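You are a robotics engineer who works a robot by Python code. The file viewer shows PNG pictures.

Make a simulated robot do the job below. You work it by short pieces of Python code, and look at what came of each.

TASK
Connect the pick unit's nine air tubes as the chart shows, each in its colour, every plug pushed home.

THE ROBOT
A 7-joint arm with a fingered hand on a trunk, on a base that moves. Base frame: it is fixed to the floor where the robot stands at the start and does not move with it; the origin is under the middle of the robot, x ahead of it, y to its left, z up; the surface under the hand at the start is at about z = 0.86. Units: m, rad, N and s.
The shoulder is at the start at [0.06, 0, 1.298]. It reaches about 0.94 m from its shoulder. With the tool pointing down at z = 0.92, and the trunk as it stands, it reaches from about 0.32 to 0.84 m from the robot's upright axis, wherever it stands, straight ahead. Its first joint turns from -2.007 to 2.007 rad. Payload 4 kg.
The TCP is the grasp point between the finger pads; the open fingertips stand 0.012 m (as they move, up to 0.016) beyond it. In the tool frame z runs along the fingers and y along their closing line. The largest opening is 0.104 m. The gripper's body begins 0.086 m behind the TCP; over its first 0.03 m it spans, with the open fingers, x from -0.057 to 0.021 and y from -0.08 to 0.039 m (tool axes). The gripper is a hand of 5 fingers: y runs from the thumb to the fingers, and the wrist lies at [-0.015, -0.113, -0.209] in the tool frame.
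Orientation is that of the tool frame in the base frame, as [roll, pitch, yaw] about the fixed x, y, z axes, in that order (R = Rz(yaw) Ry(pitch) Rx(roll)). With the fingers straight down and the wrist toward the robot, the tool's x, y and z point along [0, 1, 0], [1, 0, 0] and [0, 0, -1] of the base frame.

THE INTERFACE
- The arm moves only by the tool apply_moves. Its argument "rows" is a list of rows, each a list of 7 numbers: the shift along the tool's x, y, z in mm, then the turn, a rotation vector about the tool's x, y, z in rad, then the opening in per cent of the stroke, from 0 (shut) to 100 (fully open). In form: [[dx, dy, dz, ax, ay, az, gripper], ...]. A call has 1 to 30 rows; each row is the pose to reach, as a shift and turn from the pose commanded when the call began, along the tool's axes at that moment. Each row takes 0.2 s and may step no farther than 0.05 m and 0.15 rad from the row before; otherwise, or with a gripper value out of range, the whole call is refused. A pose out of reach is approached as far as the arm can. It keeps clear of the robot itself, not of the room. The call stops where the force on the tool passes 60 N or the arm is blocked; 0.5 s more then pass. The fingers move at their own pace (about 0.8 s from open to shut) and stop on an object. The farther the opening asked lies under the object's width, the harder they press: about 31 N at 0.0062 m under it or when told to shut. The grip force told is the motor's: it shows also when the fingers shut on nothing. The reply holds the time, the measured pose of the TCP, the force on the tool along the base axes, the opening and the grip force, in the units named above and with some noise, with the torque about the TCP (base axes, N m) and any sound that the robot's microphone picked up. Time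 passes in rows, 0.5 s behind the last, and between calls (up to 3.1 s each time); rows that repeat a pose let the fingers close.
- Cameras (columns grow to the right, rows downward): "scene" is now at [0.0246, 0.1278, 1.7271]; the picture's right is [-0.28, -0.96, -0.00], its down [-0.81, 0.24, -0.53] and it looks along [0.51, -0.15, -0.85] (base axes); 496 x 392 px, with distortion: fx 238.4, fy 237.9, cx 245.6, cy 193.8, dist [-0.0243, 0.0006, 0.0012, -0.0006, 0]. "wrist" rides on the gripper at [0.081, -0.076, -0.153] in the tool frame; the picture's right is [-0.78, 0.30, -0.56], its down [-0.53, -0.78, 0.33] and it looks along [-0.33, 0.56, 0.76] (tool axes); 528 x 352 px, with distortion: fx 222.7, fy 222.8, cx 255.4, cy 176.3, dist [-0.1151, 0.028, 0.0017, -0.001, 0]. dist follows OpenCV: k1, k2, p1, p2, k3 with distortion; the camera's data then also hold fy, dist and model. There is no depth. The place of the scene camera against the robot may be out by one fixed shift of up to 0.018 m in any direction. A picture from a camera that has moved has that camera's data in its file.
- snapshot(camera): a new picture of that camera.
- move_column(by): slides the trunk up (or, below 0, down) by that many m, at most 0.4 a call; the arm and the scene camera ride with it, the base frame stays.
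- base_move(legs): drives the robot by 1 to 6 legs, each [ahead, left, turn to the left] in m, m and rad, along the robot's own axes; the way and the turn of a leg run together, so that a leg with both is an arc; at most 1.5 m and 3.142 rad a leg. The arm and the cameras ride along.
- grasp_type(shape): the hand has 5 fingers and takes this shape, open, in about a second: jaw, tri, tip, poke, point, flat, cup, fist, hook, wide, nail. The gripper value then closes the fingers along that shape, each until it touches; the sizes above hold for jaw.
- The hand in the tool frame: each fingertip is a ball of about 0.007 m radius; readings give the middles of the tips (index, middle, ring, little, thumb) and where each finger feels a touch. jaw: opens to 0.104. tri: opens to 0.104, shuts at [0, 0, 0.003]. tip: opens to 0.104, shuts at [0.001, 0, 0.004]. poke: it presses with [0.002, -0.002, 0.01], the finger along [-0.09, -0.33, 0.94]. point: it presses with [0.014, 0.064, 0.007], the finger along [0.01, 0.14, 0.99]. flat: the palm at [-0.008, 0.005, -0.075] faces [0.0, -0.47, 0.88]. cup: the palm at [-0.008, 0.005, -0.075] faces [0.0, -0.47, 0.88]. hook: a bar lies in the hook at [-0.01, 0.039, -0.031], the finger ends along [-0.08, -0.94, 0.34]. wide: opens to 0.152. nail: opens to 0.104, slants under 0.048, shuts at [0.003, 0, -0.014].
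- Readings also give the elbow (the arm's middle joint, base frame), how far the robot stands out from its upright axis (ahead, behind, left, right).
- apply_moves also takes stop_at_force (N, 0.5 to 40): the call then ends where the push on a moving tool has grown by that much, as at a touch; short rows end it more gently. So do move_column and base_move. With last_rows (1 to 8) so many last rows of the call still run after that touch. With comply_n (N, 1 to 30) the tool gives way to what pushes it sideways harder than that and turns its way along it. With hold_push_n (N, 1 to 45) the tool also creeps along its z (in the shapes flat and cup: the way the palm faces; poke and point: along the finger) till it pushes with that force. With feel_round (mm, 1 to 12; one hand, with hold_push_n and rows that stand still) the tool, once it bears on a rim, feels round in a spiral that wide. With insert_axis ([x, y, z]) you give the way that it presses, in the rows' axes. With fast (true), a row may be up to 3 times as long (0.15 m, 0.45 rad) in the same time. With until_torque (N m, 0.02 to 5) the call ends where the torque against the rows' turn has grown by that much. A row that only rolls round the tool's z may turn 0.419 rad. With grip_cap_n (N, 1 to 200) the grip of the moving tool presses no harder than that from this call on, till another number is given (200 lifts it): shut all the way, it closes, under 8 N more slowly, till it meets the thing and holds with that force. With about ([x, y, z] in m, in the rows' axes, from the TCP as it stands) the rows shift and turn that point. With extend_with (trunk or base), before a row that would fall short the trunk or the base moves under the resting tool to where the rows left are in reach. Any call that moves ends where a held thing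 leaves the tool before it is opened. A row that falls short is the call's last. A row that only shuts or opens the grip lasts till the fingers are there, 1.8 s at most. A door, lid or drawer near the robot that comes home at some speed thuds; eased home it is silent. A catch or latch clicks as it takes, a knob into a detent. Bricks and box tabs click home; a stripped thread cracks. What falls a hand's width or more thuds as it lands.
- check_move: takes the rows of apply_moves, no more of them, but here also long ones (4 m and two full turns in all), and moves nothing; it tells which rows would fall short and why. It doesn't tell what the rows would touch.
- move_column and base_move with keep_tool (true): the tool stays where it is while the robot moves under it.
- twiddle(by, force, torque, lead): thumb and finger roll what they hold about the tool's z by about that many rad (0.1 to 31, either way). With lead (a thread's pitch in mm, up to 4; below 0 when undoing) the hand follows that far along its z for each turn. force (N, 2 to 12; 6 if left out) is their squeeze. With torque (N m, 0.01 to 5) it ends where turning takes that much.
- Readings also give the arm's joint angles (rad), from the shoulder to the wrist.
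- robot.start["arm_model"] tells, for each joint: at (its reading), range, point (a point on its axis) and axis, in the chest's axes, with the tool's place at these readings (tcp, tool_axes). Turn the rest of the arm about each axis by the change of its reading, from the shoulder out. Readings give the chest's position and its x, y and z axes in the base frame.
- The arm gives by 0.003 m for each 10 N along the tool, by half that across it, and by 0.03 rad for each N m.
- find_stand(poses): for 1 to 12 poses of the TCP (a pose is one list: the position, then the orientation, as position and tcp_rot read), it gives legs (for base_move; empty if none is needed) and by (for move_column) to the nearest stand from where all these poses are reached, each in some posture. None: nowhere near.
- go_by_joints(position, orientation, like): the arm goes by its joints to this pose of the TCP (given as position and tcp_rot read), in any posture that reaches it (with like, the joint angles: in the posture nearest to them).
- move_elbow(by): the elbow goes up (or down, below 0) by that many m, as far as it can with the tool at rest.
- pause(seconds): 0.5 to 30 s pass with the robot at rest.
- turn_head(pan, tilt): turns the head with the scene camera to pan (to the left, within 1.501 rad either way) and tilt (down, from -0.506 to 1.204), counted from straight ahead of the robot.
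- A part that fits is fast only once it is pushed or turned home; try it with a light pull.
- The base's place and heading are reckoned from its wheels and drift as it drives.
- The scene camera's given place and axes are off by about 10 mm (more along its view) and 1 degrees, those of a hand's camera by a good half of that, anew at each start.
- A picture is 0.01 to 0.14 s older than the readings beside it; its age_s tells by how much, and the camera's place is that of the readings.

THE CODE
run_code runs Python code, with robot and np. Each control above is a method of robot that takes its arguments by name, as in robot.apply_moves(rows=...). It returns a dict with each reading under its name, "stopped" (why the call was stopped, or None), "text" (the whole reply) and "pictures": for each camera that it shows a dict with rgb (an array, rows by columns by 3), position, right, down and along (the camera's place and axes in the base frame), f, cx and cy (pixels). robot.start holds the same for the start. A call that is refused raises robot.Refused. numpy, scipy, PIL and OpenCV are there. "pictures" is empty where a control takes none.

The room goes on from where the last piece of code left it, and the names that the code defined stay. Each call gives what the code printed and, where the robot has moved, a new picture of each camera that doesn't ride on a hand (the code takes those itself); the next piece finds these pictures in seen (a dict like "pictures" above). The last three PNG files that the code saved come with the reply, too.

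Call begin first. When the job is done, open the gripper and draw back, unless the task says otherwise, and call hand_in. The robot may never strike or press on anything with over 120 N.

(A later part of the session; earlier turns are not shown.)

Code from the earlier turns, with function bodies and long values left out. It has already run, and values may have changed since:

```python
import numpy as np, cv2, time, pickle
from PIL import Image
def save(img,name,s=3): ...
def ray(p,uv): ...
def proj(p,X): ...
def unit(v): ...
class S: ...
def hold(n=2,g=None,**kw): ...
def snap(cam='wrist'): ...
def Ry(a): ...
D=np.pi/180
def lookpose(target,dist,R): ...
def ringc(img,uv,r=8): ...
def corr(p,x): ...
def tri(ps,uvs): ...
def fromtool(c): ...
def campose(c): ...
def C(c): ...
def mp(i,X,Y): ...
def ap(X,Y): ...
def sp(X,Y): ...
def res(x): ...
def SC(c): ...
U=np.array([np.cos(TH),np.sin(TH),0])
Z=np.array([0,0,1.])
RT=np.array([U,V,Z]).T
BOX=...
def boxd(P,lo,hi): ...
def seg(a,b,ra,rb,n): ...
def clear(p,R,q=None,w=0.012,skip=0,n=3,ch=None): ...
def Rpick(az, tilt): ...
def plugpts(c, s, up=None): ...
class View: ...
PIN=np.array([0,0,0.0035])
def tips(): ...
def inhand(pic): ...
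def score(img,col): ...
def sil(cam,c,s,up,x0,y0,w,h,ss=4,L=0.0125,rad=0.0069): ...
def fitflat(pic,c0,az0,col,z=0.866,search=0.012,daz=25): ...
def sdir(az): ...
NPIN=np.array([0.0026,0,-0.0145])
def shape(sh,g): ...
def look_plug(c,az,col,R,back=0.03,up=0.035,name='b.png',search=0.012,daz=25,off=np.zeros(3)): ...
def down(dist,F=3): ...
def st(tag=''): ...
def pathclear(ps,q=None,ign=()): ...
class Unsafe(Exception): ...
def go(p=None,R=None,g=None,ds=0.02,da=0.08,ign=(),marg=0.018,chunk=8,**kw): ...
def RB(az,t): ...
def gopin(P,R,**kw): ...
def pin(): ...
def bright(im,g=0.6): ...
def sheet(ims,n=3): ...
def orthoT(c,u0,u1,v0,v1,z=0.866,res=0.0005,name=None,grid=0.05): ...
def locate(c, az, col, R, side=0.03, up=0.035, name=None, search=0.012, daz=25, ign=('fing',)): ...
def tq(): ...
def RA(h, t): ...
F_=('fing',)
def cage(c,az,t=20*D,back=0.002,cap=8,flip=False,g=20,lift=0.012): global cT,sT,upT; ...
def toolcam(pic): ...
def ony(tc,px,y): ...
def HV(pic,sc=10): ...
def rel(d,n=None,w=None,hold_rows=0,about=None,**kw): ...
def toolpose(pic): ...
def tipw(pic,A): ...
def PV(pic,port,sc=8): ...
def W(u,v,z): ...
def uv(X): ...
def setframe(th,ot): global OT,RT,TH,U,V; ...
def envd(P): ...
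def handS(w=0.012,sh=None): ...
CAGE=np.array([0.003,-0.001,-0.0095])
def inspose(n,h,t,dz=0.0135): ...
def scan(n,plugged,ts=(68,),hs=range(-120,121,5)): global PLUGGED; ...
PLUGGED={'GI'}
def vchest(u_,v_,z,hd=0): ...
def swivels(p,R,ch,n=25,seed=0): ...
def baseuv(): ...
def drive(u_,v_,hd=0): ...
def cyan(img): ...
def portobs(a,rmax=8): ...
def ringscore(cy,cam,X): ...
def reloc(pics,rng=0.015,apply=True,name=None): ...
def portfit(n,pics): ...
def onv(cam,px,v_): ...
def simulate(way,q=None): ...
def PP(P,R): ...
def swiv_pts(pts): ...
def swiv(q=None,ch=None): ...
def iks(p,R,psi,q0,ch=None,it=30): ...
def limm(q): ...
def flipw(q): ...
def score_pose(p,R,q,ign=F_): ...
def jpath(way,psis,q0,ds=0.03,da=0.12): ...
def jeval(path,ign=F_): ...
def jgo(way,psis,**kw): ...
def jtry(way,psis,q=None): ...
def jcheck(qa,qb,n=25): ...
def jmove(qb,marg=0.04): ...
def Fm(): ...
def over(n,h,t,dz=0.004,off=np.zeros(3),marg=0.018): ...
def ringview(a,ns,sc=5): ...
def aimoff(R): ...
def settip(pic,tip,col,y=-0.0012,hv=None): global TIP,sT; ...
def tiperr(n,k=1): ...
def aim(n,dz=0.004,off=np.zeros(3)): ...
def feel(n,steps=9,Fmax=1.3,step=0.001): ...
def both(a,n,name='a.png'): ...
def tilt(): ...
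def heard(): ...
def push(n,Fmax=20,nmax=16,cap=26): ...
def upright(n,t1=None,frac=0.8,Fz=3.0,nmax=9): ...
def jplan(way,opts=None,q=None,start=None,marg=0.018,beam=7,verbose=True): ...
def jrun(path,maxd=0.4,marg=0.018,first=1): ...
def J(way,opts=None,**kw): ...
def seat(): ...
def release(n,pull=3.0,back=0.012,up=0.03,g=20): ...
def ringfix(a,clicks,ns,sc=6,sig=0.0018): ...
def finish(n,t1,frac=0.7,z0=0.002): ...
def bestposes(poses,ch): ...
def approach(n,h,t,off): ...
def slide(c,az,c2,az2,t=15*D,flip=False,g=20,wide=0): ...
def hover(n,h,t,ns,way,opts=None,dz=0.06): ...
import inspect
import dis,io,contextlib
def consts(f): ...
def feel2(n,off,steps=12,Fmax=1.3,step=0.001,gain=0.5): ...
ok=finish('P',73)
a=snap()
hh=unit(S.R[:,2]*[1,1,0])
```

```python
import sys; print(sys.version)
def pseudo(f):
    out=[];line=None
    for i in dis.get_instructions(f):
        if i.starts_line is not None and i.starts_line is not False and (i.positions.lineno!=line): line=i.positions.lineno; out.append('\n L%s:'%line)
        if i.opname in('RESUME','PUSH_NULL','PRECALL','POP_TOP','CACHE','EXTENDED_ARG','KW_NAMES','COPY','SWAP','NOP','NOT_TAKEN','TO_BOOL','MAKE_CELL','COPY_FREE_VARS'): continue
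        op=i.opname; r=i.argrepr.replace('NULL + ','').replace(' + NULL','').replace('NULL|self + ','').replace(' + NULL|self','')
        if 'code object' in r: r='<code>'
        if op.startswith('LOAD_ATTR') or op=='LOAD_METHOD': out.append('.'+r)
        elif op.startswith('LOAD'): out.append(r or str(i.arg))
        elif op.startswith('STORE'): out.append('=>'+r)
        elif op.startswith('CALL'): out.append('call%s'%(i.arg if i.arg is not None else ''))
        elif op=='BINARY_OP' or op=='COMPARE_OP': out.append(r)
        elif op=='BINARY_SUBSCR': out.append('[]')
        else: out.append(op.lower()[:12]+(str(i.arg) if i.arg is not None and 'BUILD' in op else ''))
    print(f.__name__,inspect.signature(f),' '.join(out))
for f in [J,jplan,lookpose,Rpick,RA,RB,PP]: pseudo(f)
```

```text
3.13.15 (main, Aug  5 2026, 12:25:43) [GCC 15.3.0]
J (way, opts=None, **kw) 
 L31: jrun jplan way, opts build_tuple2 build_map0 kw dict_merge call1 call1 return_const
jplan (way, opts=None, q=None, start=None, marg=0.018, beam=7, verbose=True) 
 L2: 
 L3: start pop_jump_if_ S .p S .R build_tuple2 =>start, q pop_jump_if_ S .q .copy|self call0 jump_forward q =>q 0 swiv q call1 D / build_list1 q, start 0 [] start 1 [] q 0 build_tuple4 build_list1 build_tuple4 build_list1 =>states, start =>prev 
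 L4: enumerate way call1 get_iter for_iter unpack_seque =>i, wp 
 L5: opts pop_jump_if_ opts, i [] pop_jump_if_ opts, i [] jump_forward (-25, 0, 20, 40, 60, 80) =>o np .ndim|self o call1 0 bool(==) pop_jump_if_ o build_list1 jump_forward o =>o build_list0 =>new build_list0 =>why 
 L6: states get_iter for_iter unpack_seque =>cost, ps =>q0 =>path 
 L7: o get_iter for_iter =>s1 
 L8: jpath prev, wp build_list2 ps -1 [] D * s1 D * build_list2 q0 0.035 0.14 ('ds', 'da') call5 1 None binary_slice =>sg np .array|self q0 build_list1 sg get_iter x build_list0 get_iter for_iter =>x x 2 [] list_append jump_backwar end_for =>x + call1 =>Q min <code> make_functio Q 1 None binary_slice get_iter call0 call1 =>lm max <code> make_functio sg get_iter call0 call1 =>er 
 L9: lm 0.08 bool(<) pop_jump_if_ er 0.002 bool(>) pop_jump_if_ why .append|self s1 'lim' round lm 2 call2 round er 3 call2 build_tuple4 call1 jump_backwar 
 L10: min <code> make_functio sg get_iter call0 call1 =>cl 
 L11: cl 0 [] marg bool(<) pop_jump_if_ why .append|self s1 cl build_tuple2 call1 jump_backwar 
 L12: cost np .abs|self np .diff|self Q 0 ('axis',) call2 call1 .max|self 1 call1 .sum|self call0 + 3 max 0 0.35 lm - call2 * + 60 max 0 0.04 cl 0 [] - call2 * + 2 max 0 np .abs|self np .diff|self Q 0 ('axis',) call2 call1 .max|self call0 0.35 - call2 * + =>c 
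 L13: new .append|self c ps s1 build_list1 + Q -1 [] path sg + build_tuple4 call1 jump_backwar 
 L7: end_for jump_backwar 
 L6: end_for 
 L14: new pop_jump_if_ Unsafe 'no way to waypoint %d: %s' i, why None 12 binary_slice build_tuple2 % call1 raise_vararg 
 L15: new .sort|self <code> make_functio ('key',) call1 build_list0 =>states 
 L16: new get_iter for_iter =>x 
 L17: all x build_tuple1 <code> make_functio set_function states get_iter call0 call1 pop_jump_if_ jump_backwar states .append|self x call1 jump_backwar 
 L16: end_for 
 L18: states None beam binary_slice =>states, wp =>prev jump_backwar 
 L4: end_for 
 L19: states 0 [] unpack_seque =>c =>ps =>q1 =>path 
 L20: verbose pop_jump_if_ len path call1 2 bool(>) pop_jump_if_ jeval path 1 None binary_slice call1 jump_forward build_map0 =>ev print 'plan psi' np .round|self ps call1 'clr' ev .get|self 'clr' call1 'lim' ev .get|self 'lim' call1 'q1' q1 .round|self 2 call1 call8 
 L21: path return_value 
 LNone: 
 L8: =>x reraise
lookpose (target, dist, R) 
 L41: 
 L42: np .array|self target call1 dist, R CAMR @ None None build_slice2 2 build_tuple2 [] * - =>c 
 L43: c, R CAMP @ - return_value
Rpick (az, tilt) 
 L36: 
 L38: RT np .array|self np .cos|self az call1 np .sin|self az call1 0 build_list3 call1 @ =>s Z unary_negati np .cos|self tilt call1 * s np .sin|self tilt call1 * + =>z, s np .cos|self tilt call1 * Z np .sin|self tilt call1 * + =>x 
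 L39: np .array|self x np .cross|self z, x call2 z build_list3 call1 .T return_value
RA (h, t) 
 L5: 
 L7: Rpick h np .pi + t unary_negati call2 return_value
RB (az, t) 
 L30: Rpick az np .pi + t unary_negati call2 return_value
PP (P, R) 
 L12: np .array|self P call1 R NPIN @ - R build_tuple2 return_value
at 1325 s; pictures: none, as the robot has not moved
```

```python
for f in [locate,slide,cage,seat,scan,envd,clear,go,bestposes,swivels,simulate,drive,shape,vchest]: pseudo(f)
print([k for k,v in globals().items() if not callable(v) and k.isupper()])
print(S.q, swiv()/D, baseuv())
```

```text
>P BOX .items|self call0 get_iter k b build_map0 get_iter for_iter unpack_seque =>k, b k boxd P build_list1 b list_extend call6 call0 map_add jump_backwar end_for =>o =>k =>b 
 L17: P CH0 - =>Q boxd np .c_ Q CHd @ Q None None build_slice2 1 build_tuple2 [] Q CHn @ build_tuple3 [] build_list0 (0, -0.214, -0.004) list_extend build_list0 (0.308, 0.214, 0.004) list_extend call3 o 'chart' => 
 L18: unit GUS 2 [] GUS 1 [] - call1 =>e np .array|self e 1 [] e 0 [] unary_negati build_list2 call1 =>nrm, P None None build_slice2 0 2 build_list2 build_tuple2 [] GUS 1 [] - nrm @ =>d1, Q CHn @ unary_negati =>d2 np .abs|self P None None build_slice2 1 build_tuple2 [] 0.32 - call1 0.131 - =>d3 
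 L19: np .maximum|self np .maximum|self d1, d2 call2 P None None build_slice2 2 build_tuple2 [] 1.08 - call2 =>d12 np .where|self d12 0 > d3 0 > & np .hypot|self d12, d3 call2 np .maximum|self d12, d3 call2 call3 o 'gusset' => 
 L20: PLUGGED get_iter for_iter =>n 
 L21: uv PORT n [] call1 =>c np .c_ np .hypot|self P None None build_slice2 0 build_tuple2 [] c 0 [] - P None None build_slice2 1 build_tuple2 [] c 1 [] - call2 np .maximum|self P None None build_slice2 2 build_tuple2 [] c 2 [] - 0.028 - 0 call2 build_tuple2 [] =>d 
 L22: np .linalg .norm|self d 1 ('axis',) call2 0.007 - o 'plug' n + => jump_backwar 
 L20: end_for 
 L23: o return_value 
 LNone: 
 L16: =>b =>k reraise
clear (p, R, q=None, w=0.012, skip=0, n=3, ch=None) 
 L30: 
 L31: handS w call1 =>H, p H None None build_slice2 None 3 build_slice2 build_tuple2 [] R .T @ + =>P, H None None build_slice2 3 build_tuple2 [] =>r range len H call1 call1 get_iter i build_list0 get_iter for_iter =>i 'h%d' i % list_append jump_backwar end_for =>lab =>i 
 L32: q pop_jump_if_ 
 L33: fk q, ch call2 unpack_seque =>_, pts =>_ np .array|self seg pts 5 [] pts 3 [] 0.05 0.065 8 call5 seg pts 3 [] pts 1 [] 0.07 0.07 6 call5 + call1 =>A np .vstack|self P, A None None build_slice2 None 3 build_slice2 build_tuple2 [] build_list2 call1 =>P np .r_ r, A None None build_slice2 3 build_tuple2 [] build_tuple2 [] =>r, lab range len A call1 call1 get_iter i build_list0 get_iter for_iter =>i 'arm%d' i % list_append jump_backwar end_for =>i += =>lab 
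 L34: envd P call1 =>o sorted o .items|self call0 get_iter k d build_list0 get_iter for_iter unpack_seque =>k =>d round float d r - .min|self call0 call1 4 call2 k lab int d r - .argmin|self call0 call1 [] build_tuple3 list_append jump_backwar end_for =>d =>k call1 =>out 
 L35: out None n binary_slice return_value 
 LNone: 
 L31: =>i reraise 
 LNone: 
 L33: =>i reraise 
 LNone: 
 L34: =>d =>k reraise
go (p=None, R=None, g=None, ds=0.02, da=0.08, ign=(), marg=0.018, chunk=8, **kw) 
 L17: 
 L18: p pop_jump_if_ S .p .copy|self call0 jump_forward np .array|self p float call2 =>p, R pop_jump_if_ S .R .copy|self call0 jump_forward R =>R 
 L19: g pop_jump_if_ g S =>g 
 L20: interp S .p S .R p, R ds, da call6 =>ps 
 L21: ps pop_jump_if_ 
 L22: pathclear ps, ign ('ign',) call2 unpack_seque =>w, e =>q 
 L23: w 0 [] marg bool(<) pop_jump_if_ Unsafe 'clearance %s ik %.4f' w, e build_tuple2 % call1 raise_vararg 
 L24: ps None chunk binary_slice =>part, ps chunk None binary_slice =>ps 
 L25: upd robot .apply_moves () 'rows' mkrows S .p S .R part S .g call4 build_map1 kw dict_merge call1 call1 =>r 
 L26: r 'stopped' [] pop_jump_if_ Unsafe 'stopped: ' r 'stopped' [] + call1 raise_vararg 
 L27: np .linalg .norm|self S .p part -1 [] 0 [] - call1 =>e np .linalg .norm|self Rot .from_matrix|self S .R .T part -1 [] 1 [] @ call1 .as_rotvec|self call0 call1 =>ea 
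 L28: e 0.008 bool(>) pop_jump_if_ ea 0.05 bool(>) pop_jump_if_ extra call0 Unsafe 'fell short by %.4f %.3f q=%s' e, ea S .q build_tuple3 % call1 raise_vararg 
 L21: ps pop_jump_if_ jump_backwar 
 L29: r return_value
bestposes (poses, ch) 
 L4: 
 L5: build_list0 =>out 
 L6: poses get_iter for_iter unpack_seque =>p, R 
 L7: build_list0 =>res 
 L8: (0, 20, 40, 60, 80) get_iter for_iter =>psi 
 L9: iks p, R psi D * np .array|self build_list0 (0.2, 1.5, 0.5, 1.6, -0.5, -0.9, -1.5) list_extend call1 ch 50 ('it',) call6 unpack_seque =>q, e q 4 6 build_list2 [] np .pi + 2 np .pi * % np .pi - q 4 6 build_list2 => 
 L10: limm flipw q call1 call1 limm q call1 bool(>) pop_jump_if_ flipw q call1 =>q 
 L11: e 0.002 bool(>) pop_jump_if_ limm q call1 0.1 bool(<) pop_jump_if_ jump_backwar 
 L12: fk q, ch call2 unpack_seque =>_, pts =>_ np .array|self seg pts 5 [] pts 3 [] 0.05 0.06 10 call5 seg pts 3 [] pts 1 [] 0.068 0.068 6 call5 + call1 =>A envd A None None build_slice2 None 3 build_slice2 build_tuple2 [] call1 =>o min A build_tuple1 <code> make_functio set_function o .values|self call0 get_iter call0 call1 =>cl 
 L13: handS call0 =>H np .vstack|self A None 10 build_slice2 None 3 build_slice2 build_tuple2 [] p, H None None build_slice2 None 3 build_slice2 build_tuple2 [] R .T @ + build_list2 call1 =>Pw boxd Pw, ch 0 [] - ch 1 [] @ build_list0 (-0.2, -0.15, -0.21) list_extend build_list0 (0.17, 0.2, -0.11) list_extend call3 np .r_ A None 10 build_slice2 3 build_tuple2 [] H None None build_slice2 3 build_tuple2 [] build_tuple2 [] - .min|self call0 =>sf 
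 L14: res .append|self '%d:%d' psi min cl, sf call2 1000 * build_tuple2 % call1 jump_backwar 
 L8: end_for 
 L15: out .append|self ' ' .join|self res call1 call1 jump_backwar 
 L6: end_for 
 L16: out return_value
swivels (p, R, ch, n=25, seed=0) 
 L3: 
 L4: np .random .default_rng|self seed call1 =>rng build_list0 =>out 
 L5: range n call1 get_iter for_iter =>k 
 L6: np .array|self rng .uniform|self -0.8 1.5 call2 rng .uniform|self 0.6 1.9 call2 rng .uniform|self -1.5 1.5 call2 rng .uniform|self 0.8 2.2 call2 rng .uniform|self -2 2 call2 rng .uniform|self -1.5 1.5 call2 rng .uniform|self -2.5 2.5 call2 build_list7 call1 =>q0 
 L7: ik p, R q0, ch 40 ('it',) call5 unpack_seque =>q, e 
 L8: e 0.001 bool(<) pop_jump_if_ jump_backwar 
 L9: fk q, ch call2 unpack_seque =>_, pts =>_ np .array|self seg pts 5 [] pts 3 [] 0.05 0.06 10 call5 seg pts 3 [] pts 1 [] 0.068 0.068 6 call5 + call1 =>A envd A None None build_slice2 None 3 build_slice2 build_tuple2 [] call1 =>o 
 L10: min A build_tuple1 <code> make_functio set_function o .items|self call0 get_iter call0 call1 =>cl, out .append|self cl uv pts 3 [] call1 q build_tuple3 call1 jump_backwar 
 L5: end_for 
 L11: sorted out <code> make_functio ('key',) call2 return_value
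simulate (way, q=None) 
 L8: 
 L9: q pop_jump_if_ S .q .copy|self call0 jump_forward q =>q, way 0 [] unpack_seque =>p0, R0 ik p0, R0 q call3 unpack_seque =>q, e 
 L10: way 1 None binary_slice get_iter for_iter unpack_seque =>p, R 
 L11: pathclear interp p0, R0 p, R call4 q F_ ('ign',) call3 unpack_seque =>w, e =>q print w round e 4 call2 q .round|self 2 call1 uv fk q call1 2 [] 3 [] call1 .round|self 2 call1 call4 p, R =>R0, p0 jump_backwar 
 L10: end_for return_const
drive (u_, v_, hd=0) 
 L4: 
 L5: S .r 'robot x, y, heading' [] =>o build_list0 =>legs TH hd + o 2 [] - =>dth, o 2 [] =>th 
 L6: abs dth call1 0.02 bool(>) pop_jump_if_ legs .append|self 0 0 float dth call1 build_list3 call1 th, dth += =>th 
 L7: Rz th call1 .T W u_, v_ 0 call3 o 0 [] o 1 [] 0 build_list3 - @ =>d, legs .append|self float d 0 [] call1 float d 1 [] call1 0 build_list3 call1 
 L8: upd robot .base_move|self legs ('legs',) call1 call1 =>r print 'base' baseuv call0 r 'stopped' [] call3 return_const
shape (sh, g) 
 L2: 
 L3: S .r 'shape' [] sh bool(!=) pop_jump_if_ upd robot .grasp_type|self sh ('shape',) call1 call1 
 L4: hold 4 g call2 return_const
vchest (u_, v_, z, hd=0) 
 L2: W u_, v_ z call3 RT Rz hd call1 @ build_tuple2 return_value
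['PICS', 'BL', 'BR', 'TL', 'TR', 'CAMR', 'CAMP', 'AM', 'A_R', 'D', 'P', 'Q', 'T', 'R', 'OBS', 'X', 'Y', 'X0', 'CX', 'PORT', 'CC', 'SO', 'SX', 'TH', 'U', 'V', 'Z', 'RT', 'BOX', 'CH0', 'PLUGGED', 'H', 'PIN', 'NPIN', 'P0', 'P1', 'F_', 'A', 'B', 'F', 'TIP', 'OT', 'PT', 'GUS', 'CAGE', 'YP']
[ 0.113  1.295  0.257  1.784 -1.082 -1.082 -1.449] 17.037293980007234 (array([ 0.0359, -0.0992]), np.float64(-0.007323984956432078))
at 1325 s; pictures: none, as the robot has not moved
```

```python
for f in [locate,slide,cage,seat,scan]: pseudo(f)
print(BOX, NPIN, PIN, CAGE, F_)
```

```text
locate (c, az, col, R, side=0.03, up=0.035, name=None, search=0.012, daz=25, ign=('fing',)) 
 L2: 
 L4: unit R None None build_slice2 0 build_tuple2 [] build_list0 (1, 1, 0) list_extend * call1 =>xh gopin c, side xh * - Z up * + R, ign ('ign',) call3 hold 2 call1 snap call0 =>a 
 L5: fitflat a, c az, col c 2 [] search, daz ('z', 'search', 'daz') call7 unpack_seque =>c, az =>q print 'plug uv' uv c call1 'az' round az D / 1 call2 'q' round q 2 call2 call6 
 L6: View a, c 60 45 5 call5 .plug|self c sdir az call1 call2 S =>v 
 L7: name pop_jump_if_ S .v .save|self name call1 
 L8: c, az build_tuple2 return_value
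slide (c, az, c2, az2, t=0.2617993877991494, flip=False, g=20, wide=0) 
 L2: 
 L3: shape 'tip' g call2 flip pop_jump_if_ np .pi jump_forward 0 =>f 
 L4: Rpick az, f + t call2 =>R gopin c Z 0.035 * + R F_ ('ign',) call3 gopin c Z 0.017 * + R F_ ('ign',) call3 down 0.018 2.5 call2 
 L5: hold 6 0 4 ('grip_cap_n',) call3 st 'slide' call1 
 L6: pin call0 2 [] 0.0003 + =>z Rpick az2, f + t call2 =>R2 np .array|self c2 0 [] c2 1 [] z build_list3 call1 =>P 
 L7: gopin P, R2 F_ 0.007 0.05 30 ('ign', 'ds', 'da', 'chunk') call6 
 L9: st 'slid' call1 hold 4 g call2 rel Z 0.02 * 3 ('n',) call2 
 L10: wide pop_jump_if_ hold 4 wide call2 
 L11: rel Z 0.025 * 3 ('n',) call2 return_const 
 LNone: push_exc_inf 
 L8: Unsafe check_exc_ma pop_jump_if_ =>e print e call1 pop_except None =>e delete_fast jump_backwar 
 LNone: None =>e delete_fast reraise 
 L8: reraise 
 LNone: pop_except reraise
cage (c, az, t=0.3490658503988659, back=0.002, cap=8, flip=False, g=20, lift=0.012) 
 L11: 
 L13: shape 'nail' g call2 sdir az call1 =>s Rpick az, flip pop_jump_if_ np .pi jump_forward 0 + t call2 =>R 
 L14: gopin c, back s * - Z 0.035 * + R F_ ('ign',) call3 gopin c, back s * - Z 0.015 * + R F_ ('ign',) call3 down 0.02 3 call2 hold 3 3 ('hold_push_n',) call2 print '  pin z' pin call0 2 [] S .r .get|self 'touch' call1 call3 
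 L15: hold 6 0 5 3 ('grip_cap_n', 'hold_push_n') call4 st 'shut' call1 
 L16: S .R .T c S .p - @ =>cT S .R .T s @ =>sT S .R .T Z @ =>upT 
 L17: hold 1 0 cap ('grip_cap_n',) call3 
 L18: move S .p Z lift * + 0.004 ('ds',) call2 hold 6 call1 st 'up' call1 return_const
seat () 
 L4: hold 12 0 15 ('grip_cap_n',) call3 st 'seated' call1 hold 2 0 14 ('grip_cap_n',) call3 return_const
scan (n, plugged, ts=(68,), hs=range(-120, 121, 5)) 
 L47: 
 L49: PLUGGED =>old set plugged call1 =>PLUGGED build_list0 =>out 
 L50: ts get_iter for_iter =>t 
 L51: hs get_iter for_iter =>h 
 L52: inspose n, h t call3 unpack_seque =>p, R handS 0.012 'nail' call2 =>H p H None None build_slice2 None 3 build_slice2 build_tuple2 [] R .T @ + =>P envd P call1 =>o 
 L53: min H build_tuple1 <code> make_functio set_function o .items|self call0 get_iter call0 call1 =>best 
 L54: best 0 [] 0.002 bool(>) pop_jump_if_ jump_backwar out .append|self '%d:%d(%s)' h, best 0 [] 1000 * best 1 [] build_tuple3 % call1 jump_backwar 
 L51: end_for jump_backwar 
 L50: end_for 
 L55: old =>PLUGGED out return_value
{'table': ([0.323, -0.578, 0.8], [1.05, 0.72, 0.86]), 'plate': ([0.574, -0.326, 0.8], [0.83, 0.456, 0.872]), 'manif': ([0.603, -0.036, 0.8], [0.732, 0.156, 0.914]), 'gate': ([0.608, -0.23, 0.8], [0.652, -0.092, 0.914]), 'eject': ([0.696, -0.23, 0.8], [0.742, -0.092, 0.914]), 'clamp': ([0.608, 0.22, 0.8], [0.652, 0.358, 0.914]), 'lift': ([0.696, 0.22, 0.8], [0.742, 0.358, 0.914]), 'reg': ([0.757, 0.07, 0.8], [0.803, 0.163, 0.937]), 'knob': ([0.766, 0.079, 0.8], [0.8, 0.113, 0.957]), 'hose': ([0.77, 0.16, 0.8], [0.795, 0.6, 0.9]), 'wall': ([1.03, -0.7, 0.0], [1.5, 1.0, 2.5]), 'foot': ([0.35, 0.107, 0.8], [0.545, 0.532, 0.864]), 'rodG': ([0.619, -0.293, 0.8], [0.641, -0.23, 0.904]), 'rodE': ([0.707, -0.293, 0.8], [0.729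, -0.23, 0.904]), 'rodC': ([0.619, 0.358, 0.8], [0.641, 0.421, 0.904]), 'rodL': ([0.707, 0.358, 0.8], [0.729, 0.421, 0.904])} [ 0.0026  0.     -0.0145] [0.     0.     0.0035] [ 0.003  -0.001  -0.0095] ('fing',)
at 1325 s; pictures: none, as the robot has not moved
```

```python
J([PP(W(0.60,0.06,1.10),RA(22*D,65*D)),PP(W(0.56,-0.10,1.12),Rpick(180*D,0))]); hold(3); st()
a=snap(); Image.fromarray(a['rgb']).resize((1056,704),Image.BICUBIC).save('a.png')
orthoT(C(a),0.35,0.85,-0.45,0.25,res=0.0007,name='b.png')
```

```text
plan psi [ 17.   0. -25.] clr (0.0341, 'chart', 'h42', 1) lim 0.67 q1 [-0.17  0.86 -0.59  1.58 -2.04 -1.34  0.69]
 uv [ 0.5636 -0.1016  1.1059] F [0.28, -0.15, -0.17] w 0.0217 gf 0.0 touch None stop None
at 1335 s; pictures: scene, a.png, b.png
```

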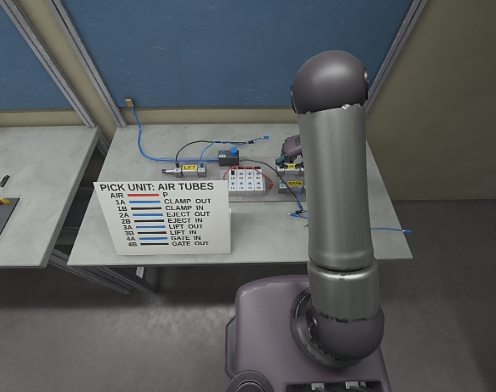

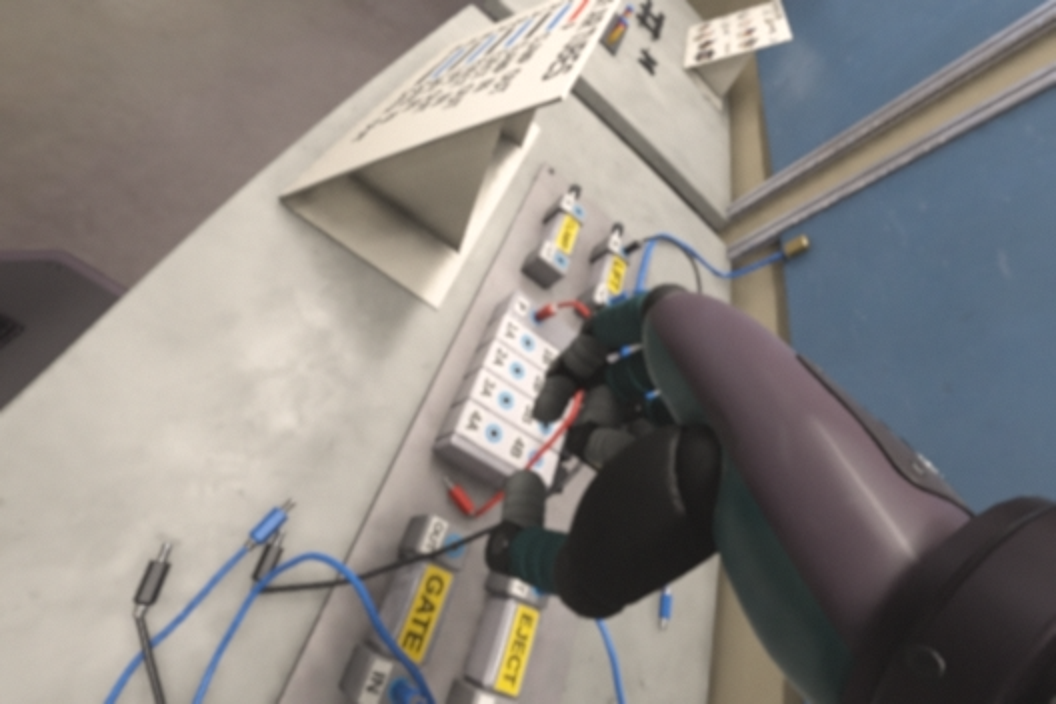

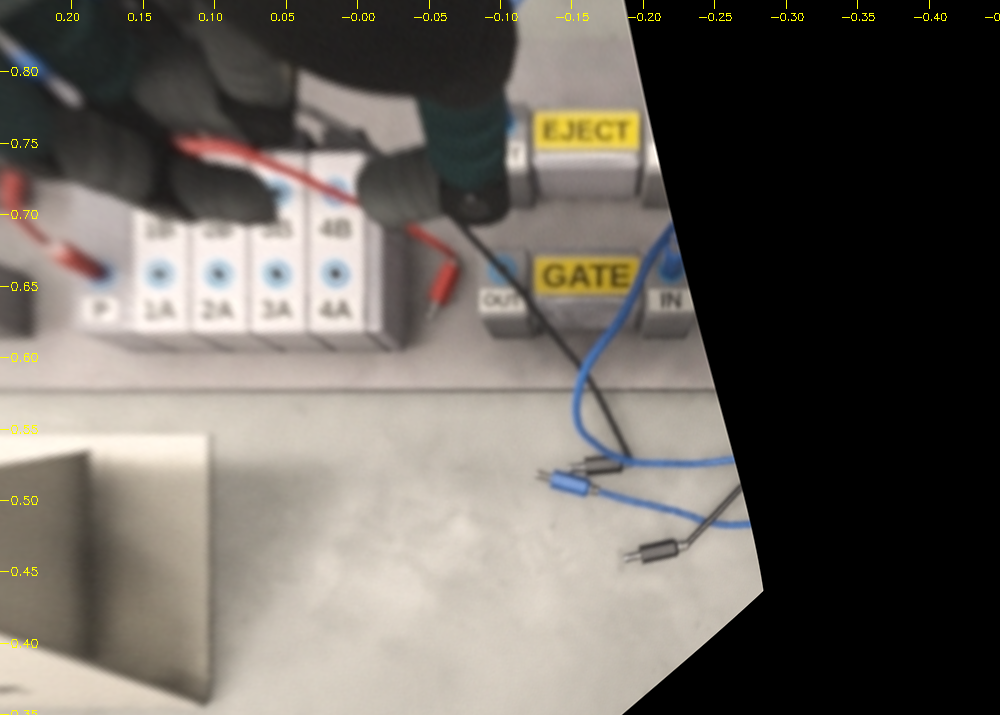

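```python
a1=a
gopin(W(0.76,-0.12,1.12),Rpick(180*D,0)); hold(3); a2=snap(); Image.fromarray(a2['rgb']).resize((1056,704),Image.BICUBIC).save('a.png')
J([PP(W(0.58,-0.12,1.10),Rpick(115*D,0))]); hold(3); a3=snap(); Image.fromarray(a3['rgb']).resize((1056,704),Image.BICUBIC).save('b.png')
pseudo(tri); pseudo(C); pseudo(ray); pseudo(proj); pseudo(handS)
```

```text
plan psi [-30. -25.] clr (0.1074, 'self', '', 0) lim 0.52 q1 [-0.31  0.75 -0.66  1.94 -1.42 -0.74  1.12]
tri (ps, uvs) 
 L30: 
 L31: np .zeros|self (3, 3) call1 =>A np .zeros|self 3 call1 =>b 
 L32: zip ps, uvs call2 get_iter for_iter unpack_seque =>p, uv 
 L33: ray p, uv call2 0 [] =>d np .eye|self 3 call1 np .outer|self d, d call2 - =>M, A M += =>A, b M, p 'position' [] @ += =>b jump_backwar 
 L32: end_for 
 L34: np .linalg .solve|self A, b call2 return_value
C (c) 
 L7: corr campose c call1 CX call2 return_value
ray (p, uv) 
 L20: 
 L21: cv2 .undistortPointsIter np .array uv float call2 .reshape|self -1 1 2 call3 Kof p call1 np .array p 'dist' [] float call2 None None (3, 50, 1e-09) call6 .reshape|self -1 2 call2 =>n 
 L22: np .c_ n np .ones len n call1 call1 build_tuple2 [] Rcam p call1 .T @ =>d 
 L23: d np .linalg .norm|self d 1 True ('axis', 'keepdims') call3 / return_value
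proj (p, X) 
 L28: 
 L29: np .ndim X call1 1 == =>one 
 L30: np .array X float call2 .reshape|self -1 3 call2 p 'position' [] - Rcam p call1 @ =>c 
 L31: c None None build_slice2 0 build_tuple2 [] c None None build_slice2 2 build_tuple2 [] / =>x, c None None build_slice2 1 build_tuple2 [] c None None build_slice2 2 build_tuple2 [] / =>y, x x * y, y * + =>r2 
 L32: p 'dist' [] unpack_seque =>k1, k2 =>p1, p2 =>k3 
 L33: 1 k1, r2 * + k2, r2 * r2 * + k3, r2 3 ** * + =>f 
 L34: x, f * 2 p1 * x * y * + p2, r2 2 x * x * + * + p 'f' [] * p 'cx' [] + =>u, y f * p1, r2 2 y * y * + * + 2 p2 * x * y * + p 'fy' [] * p 'cy' [] + =>v 
 L35: np .c_ u, v build_tuple2 [] =>r 
 L36: -10000.0 r, c None None build_slice2 2 build_tuple2 [] 0 <= => 
 L37: one pop_jump_if_ r 0 [] return_value r return_value
handS (w=0.012, sh=None) 
 L24: 
 L25: sh pop_jump_if_ S .r 'shape' [] =>sh, w 2 / 0.008 + =>y, y 0.013 - =>d 
 L26: sh 'nail' bool(==) pop_jump_if_ 0.003 y -0.014 build_list3 0.005 0.033 d 0.8 * + -0.021 build_list3 0.009 0.045 d 0.4 * + -0.041 build_list3 build_list0 (0.014, 0.032, -0.08) list_extend build_list4 =>I 0.002 y unary_negati -0.015 build_list3 0.002 -0.041 d 0.8 * - -0.022 build_list3 0.005 -0.052 d 0.4 * - -0.05 build_list3 build_list0 (0.006, -0.03, -0.09) list_extend build_list4 =>T jump_forward 
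 L27: 0 y 0.004 build_list3 0.004 0.028 d 0.8 * + -0.013 build_list3 0.009 0.042 d 0.4 * + -0.035 build_list3 build_list0 (0.014, 0.032, -0.078) list_extend build_list4 =>I 0 y unary_negati 0.003 build_list3 0.002 -0.034 d 0.7 * - -0.018 build_list3 0.005 -0.042 d 0.4 * - -0.05 build_list3 build_list0 (0.006, -0.028, -0.09) list_extend build_list4 =>T 
 L28: seg I 0 [] I 1 [] 0.007 0.009 4 call5 seg I 1 [] I 2 [] 0.009 0.01 3 call5 + seg I 2 [] I 3 [] 0.01 0.011 4 call5 + =>s 
 L29: s seg T 0 [] T 1 [] 0.008 0.0107 4 call5 seg T 1 [] T 2 [] 0.0107 0.013 3 call5 + seg T 2 [] T 3 [] 0.014 0.019 3 call5 + += =>s 
 L30: ((-0.008, 0, 0), (-0.027, -0.001, -0.006), (-0.043, -0.009, -0.016)) get_iter for_iter unpack_seque =>x, dy =>dz 
 L31: s seg x 0.025 dy + -0.03 dz + build_list3 x 0.002 dy + -0.032 dz + build_list3 0.01 0.009 3 call5 seg x 0.025 dy + -0.03 dz + build_list3 x 0.002 - 0.035 dy + -0.075 dz 2 / + build_list3 0.01 0.011 4 call5 + += =>s jump_backwar 
 L30: end_for 
 L32: (-0.04, -0.017, 0.004) get_iter for_iter =>x, s seg x 0.02 -0.085 build_list3 x -0.04 -0.125 build_list3 0.018 0.02 4 call5 += =>s jump_backwar end_for 
 L33: s seg build_list0 (-0.015, -0.06, -0.14) list_extend build_list0 (-0.014, -0.113, -0.211) list_extend 0.044 0.052 4 call5 += =>s 
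 L34: s build_list0 (0.086, -0.084, -0.163, 0.023) list_extend build_list1 seg build_list0 (0.07, -0.09, -0.17) list_extend build_list0 (0.02, -0.1, -0.18) list_extend 0.018 0.018 3 call5 + += =>s 
 L35: np .array|self s call1 return_value
at 1347 s; pictures: scene, a.png, b.png
```

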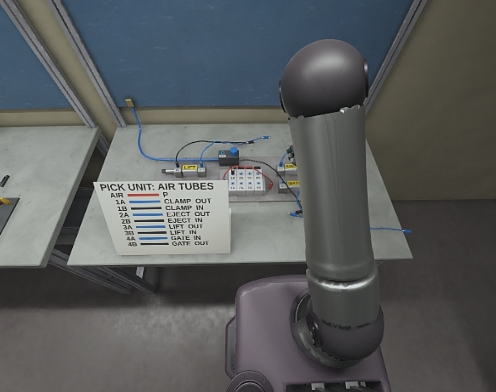

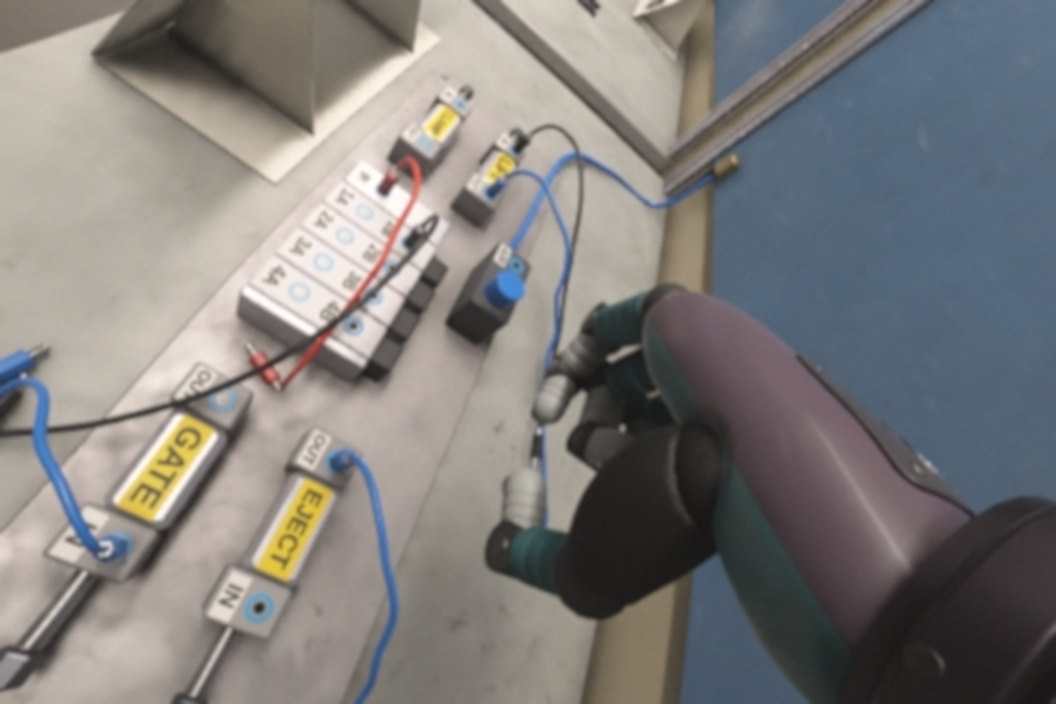

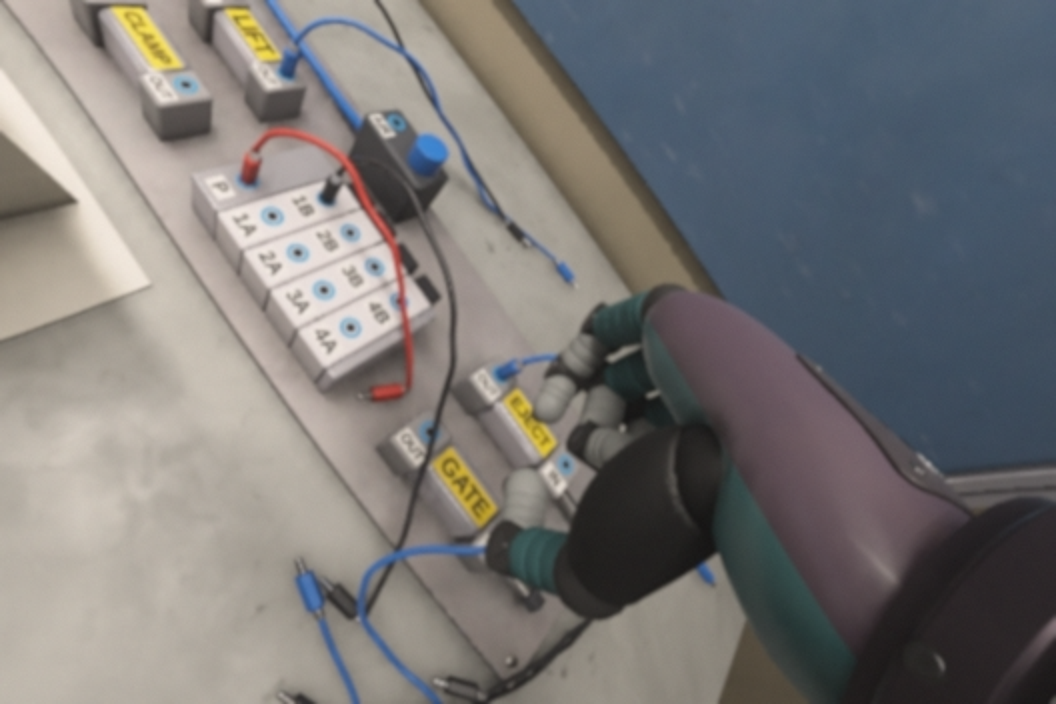

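```python
def dens(poly,n=80):
    p=np.array(poly,float); s=np.r_[0,np.cumsum(np.linalg.norm(np.diff(p,axis=0),axis=1))]; t=np.linspace(0,s[-1],n)
    return np.c_[np.interp(t,s,p[:,0]),np.interp(t,s,p[:,1])]
def curve(pa,A_,pb,B_,sc=2,n=80,every=6):
    ca,cb=C(pa),C(pb); ra=ray(ca,(dens(A_,n)-0.5*(sc-1))/sc); rb=ray(cb,(dens(B_,n)-0.5*(sc-1))/sc)
    d=cb['position']-ca['position']; cr=np.cross(ra[:,None],rb[None]); M=np.abs(cr@d)/np.linalg.norm(cr,axis=2)
    Dm=np.full((n,n),1e9); Dm[0,0]=M[0,0]; bk={}
    for i in range(n):
        for j in range(n):
            if i+j==0: continue
            c=[(Dm[i-1,j-1] if i and j else 1e9,(i-1,j-1)),(Dm[i-1,j]+2e-4 if i else 1e9,(i-1,j)),(Dm[i,j-1]+2e-4 if j else 1e9,(i,j-1))]
            v,b=min(c); Dm[i,j]=v+M[i,j]; bk[i,j]=b
    path=[(n-1,n-1)]
    while path[-1]!=(0,0): path.append(bk[path[-1]])
    path=path[::-1]; out=[]
    for i,j in path[::every]+[path[-1]]:
        Am=np.zeros((3,3)); b=np.zeros(3)
        for r,o in((ra[i],ca['position']),(rb[j],cb['position'])):
            m=np.eye(3)-np.outer(r,r); Am+=m; b+=m@o
        out.append(np.r_[uv(np.linalg.solve(Am,b)),M[i,j]])
    return np.array(out)
red=curve(a2,[(397,170),(408,160),(418,175),(414,200),(395,235),(375,270),(355,300),(325,340),(300,368),(281,387)],a3,[(258,148),(272,133),(300,134),(335,150),(358,180),(375,215),(396,245),(403,290),(408,340),(409,390)])
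print(red.round(3))
k1=curve(a2,[(425,225),(436,217),(430,235),(400,270),(355,305),(300,345),(240,378),(160,405),(80,425),(0,434)],a3,[(340,175),(365,160),(400,180),(425,225),(448,270),(454,330),(447,385),(430,450),(410,515),(395,560),(378,595)])
print(k1.round(3))
for n in ['AIR','CI','CO','2B','EI']:
    print(n,scan(n,PLUGGED,ts=(68,)))
```

```text
[[ 0.639  0.133  0.952  0.002]
 [ 0.646  0.125  0.974  0.   ]
 [ 0.651  0.106  0.991  0.001]
 [ 0.661  0.093  0.994  0.001]
 [ 0.668  0.079  0.99   0.   ]
 [ 0.67   0.062  0.987  0.001]
 [ 0.672  0.046  0.979  0.001]
 [ 0.674  0.029  0.975  0.001]
 [ 0.676  0.014  0.968  0.001]
 [ 0.676  0.002  0.956  0.001]
 [ 0.675 -0.01   0.943  0.001]
 [ 0.675 -0.021  0.93   0.001]
 [ 0.673 -0.035  0.917  0.001]
 [ 0.671 -0.046  0.904  0.001]
 [ 0.667 -0.06   0.891  0.002]
 [ 0.664 -0.072  0.88   0.004]
 [ 0.664 -0.072  0.88   0.004]]
[[ 0.687  0.097  0.95   0.002]
 [ 0.692  0.076  0.983  0.002]
 [ 0.694  0.046  0.994  0.002]
 [ 0.691  0.019  0.994  0.001]
 [ 0.685 -0.01   0.995  0.001]
 [ 0.678 -0.035  0.989  0.   ]
 [ 0.669 -0.057  0.979  0.002]
 [ 0.66  -0.075  0.964  0.   ]
 [ 0.648 -0.092  0.95   0.001]
 [ 0.635 -0.107  0.937  0.002]
 [ 0.618 -0.124  0.922  0.002]
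 [ 0.602 -0.139  0.911  0.001]
 [ 0.586 -0.153  0.9    0.001]
 [ 0.571 -0.165  0.894  0.002]
 [ 0.554 -0.176  0.885  0.   ]
 [ 0.543 -0.183  0.879  0.001]]
AIR ['-120:7(hose)', '-115:7(hose)', '-110:6(lift)', '-80:4(lift)', '-40:5(knob)', '-35:2(knob)', '80:3(knob)', '85:3(knob)', '90:2(knob)']
CI ['-120:16(plugLI)', '-115:18(plugLI)', '-110:18(clamp)', '-105:18(clamp)', '-100:18(clamp)', '-95:18(clamp)', '-90:18(clamp)', '-85:5(gusset)', '35:5(gusset)', '40:16(plate)', '45:6(manif)']
CO ['-100:9(rodC)', '-95:2(gusset)', '20:16(clamp)', '25:16(clamp)', '30:15(plugP)', '35:14(plugP)', '40:12(plugP)', '45:5(manif)']
2B ['15:4(plug1B)', '20:6(plug1B)', '25:9(plug1B)', '30:8(gate)', '90:2(eject)', '95:13(plate)', '100:13(plate)', '105:13(plate)', '110:13(plate)', '115:13(plate)', '120:12(reg)']
EI ['-75:4(gate)', '-65:7(gate)', '-60:5(plugGI)', '-55:3(plugGI)', '-50:4(plugGI)', '40:4(plugGI)', '45:8(plugGI)', '50:11(plugGI)', '55:14(plugGI)', '60:16(plugGI)', '65:17(eject)', '70:17(eject)', '75:17(eject)', '80:17(eject)', '85:17(eject)', '90:17(eject)', '95:17(eject)', '100:17(eject)', '105:17(eject)', '110:17(eject)', '115:17(eject)', '120:17(eject)']
at 1347 s; pictures: none, as the robot has not moved
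```

```python
def Rxz(x,z):
    x=unit(RT@np.array(x,float)); z=RT@np.array(z,float); z=unit(z-x*(x@z)); return np.array([x,np.cross(z,x),z]).T
Rh=Rxz((0.02,-0.78,-0.62),(0.9,0.27,-0.34)); Ph=W(0.675,0.016,0.968)
def CP(P,R): return np.array(P)-R@CAGE,R
shape('nail',28)
J([CP(Ph-Rh[:,2]*0.06+Z*0.07,Rh),CP(Ph-Rh[:,2]*0.045,Rh)]); hold(3); st()
a4=snap(); im=Image.fromarray(a4['rgb']).resize((1584,1056),Image.BICUBIC)
from PIL import ImageDraw
def overlay(a,curves,name='a.png',sc=3,box=None):
    im=Image.fromarray(a['rgb']).resize((528*sc,352*sc),Image.BICUBIC); d=ImageDraw.Draw(im); c=C(a)
    for cv in curves:
        for p in cv:
            x,y=(proj(c,W(*p[:3]))+0.5)*sc; d.ellipse([x-3,y-3,x+3,y+3],outline=(0,255,0))
    if box: im=im.crop(box)
    im.save(name)
overlay(a4,[red,k1])
```

```text
plan psi [-23. -25. -25.] clr (0.0854, 'chart', 'h42', 16) lim 0.63 q1 [-0.36  1.15 -0.44  1.79 -1.04 -0.97 -1.54]
 uv [0.6425 0.0095 0.9806] F [-0.35, 0.18, 0.12] w 0.0284 gf 0.1 touch None stop None
at 1359 s; pictures: scene, a.png
```

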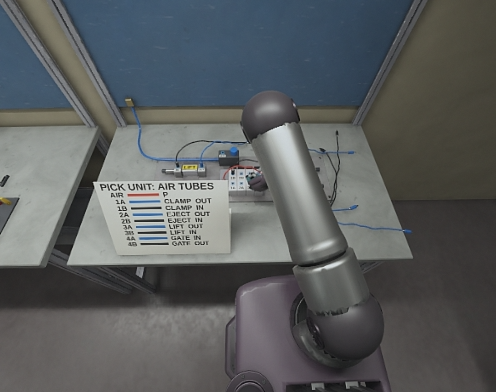

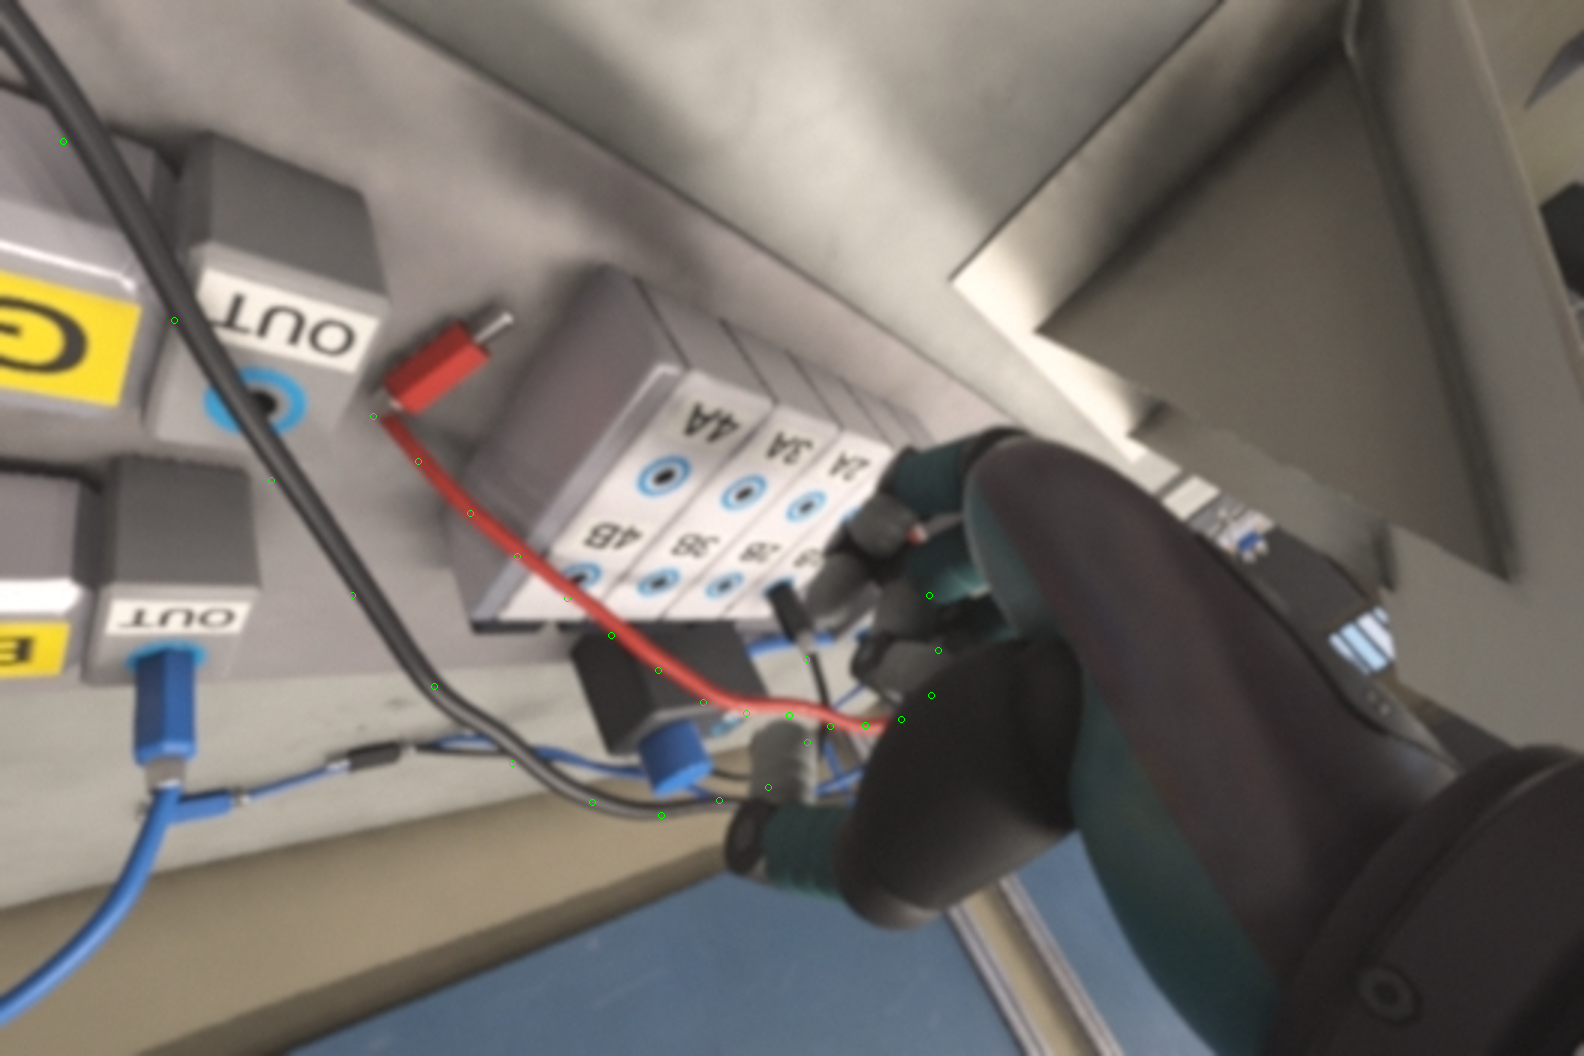

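```python
go(*CP(Ph+Rh[:,2]*0.004,Rh),ds=0.008,ign=F_,marg=0.012); hold(2); b=snap()
hold(8,0,grip_cap_n=5); st(); a=snap()
box=(560,420,1060,900)
ims=[Image.fromarray(x['rgb']).resize((1584,1056),Image.BICUBIC).crop(box) for x in (b,a)]
im=Image.new('RGB',(1000,480)); im.paste(ims[0],(0,0)); im.paste(ims[1],(500,0)); im.save('a.png')
```

```text
uv [0.6869 0.0231 0.9646] F [-0.18, 0.06, -0.06] w 0.0 gf 4.6 touch None stop None
at 1365 s; pictures: scene, a.png
```

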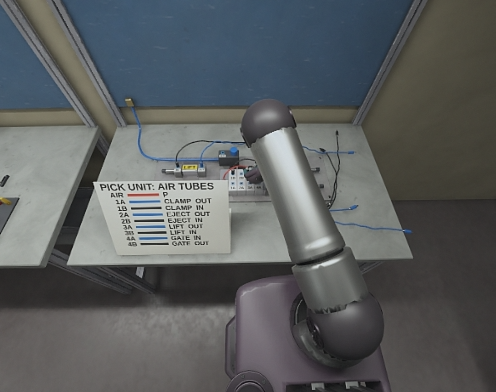

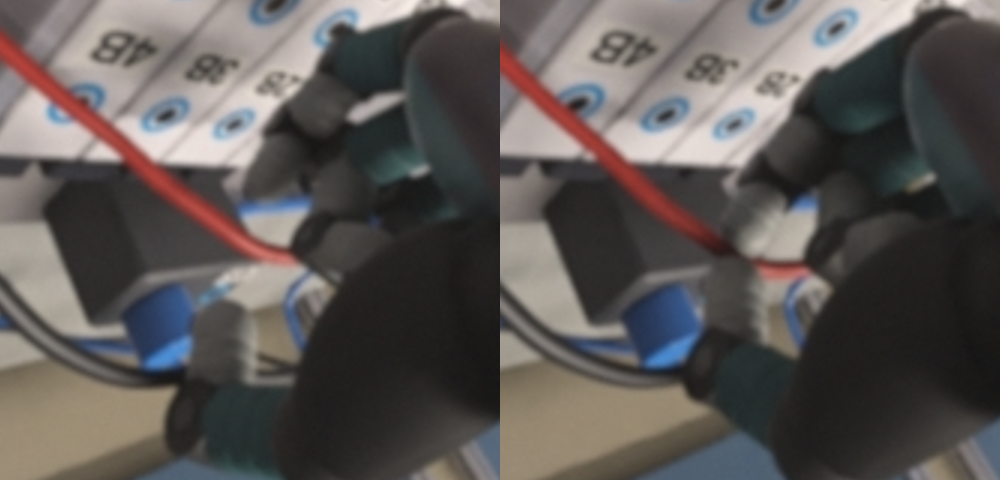

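```python
go(S.p-U*0.03+Z*0.012,S.R,ds=0.005,ign=F_,marg=0.012); hold(2); st(); a=snap(); overlay(a,[red,k1],sc=2)
```

```text
uv [0.6573 0.0215 0.9786] F [0.31, 0.17, 0.02] w 0.0 gf 5.1 touch None stop None
at 1367 s; pictures: scene, a.png
```

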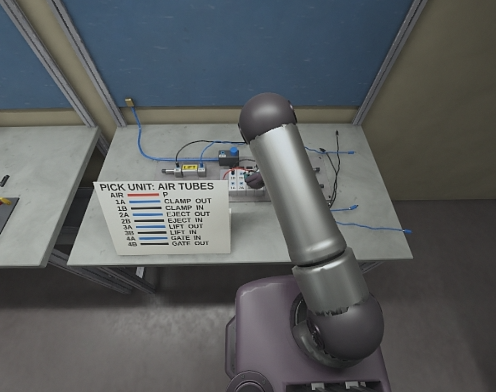

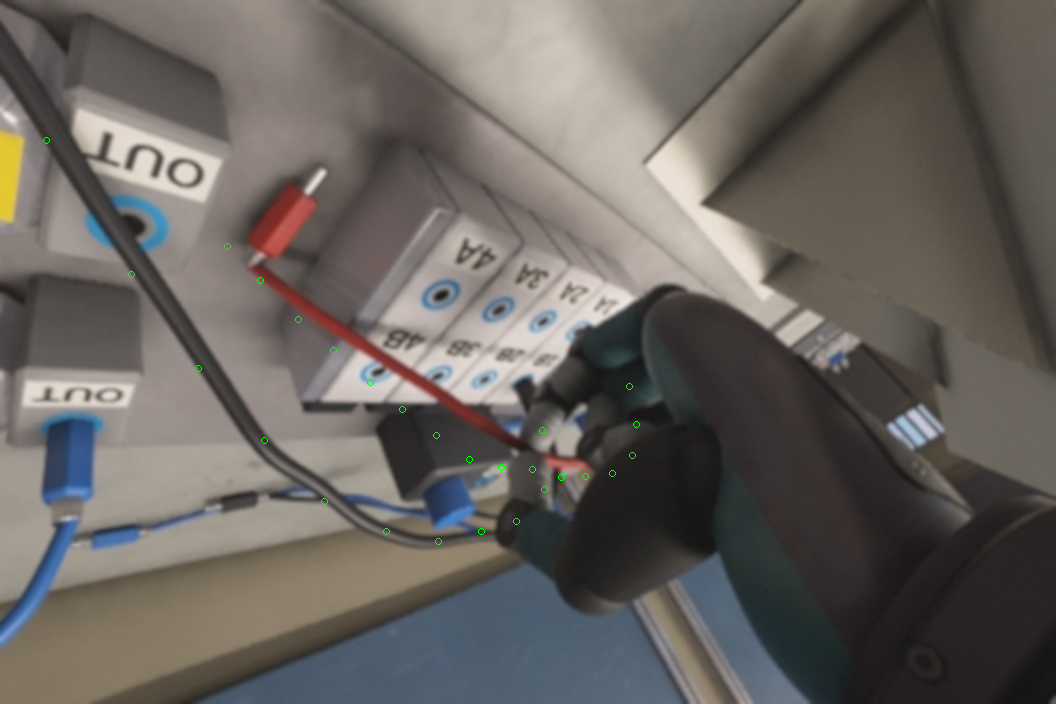

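```python
go(*CP(W(0.60,0.005,0.985),Rh),ds=0.006,ign=F_,marg=0.015); hold(2); st(); b=snap()
go(*CP(W(0.545,0.01,0.975),Rh),ds=0.006,ign=F_,marg=0.015); hold(3); st(); a=snap()
def pair(ps,name='a.png',sc=1.8):
    w,h=int(528*sc),int(352*sc); im=Image.new('RGB',(w*min(2,len(ps)),h*((len(ps)+1)//2)))
    for i,x in enumerate(ps): im.paste(Image.fromarray(x['rgb']).resize((w,h),Image.BICUBIC),(w*(i%2),h*(i//2)))
    im.save(name)
pair([b,a])
```

```text
uv [0.608  0.011  0.9834] F [0.06, 1.09, -0.05] w 0.0 gf 4.8 touch None stop None
 uv [0.5543 0.0175 0.9737] F [2.56, 5.06, -1.12] w 0.0 gf 5.6 touch None stop None
at 1375 s; pictures: scene, a.png
```

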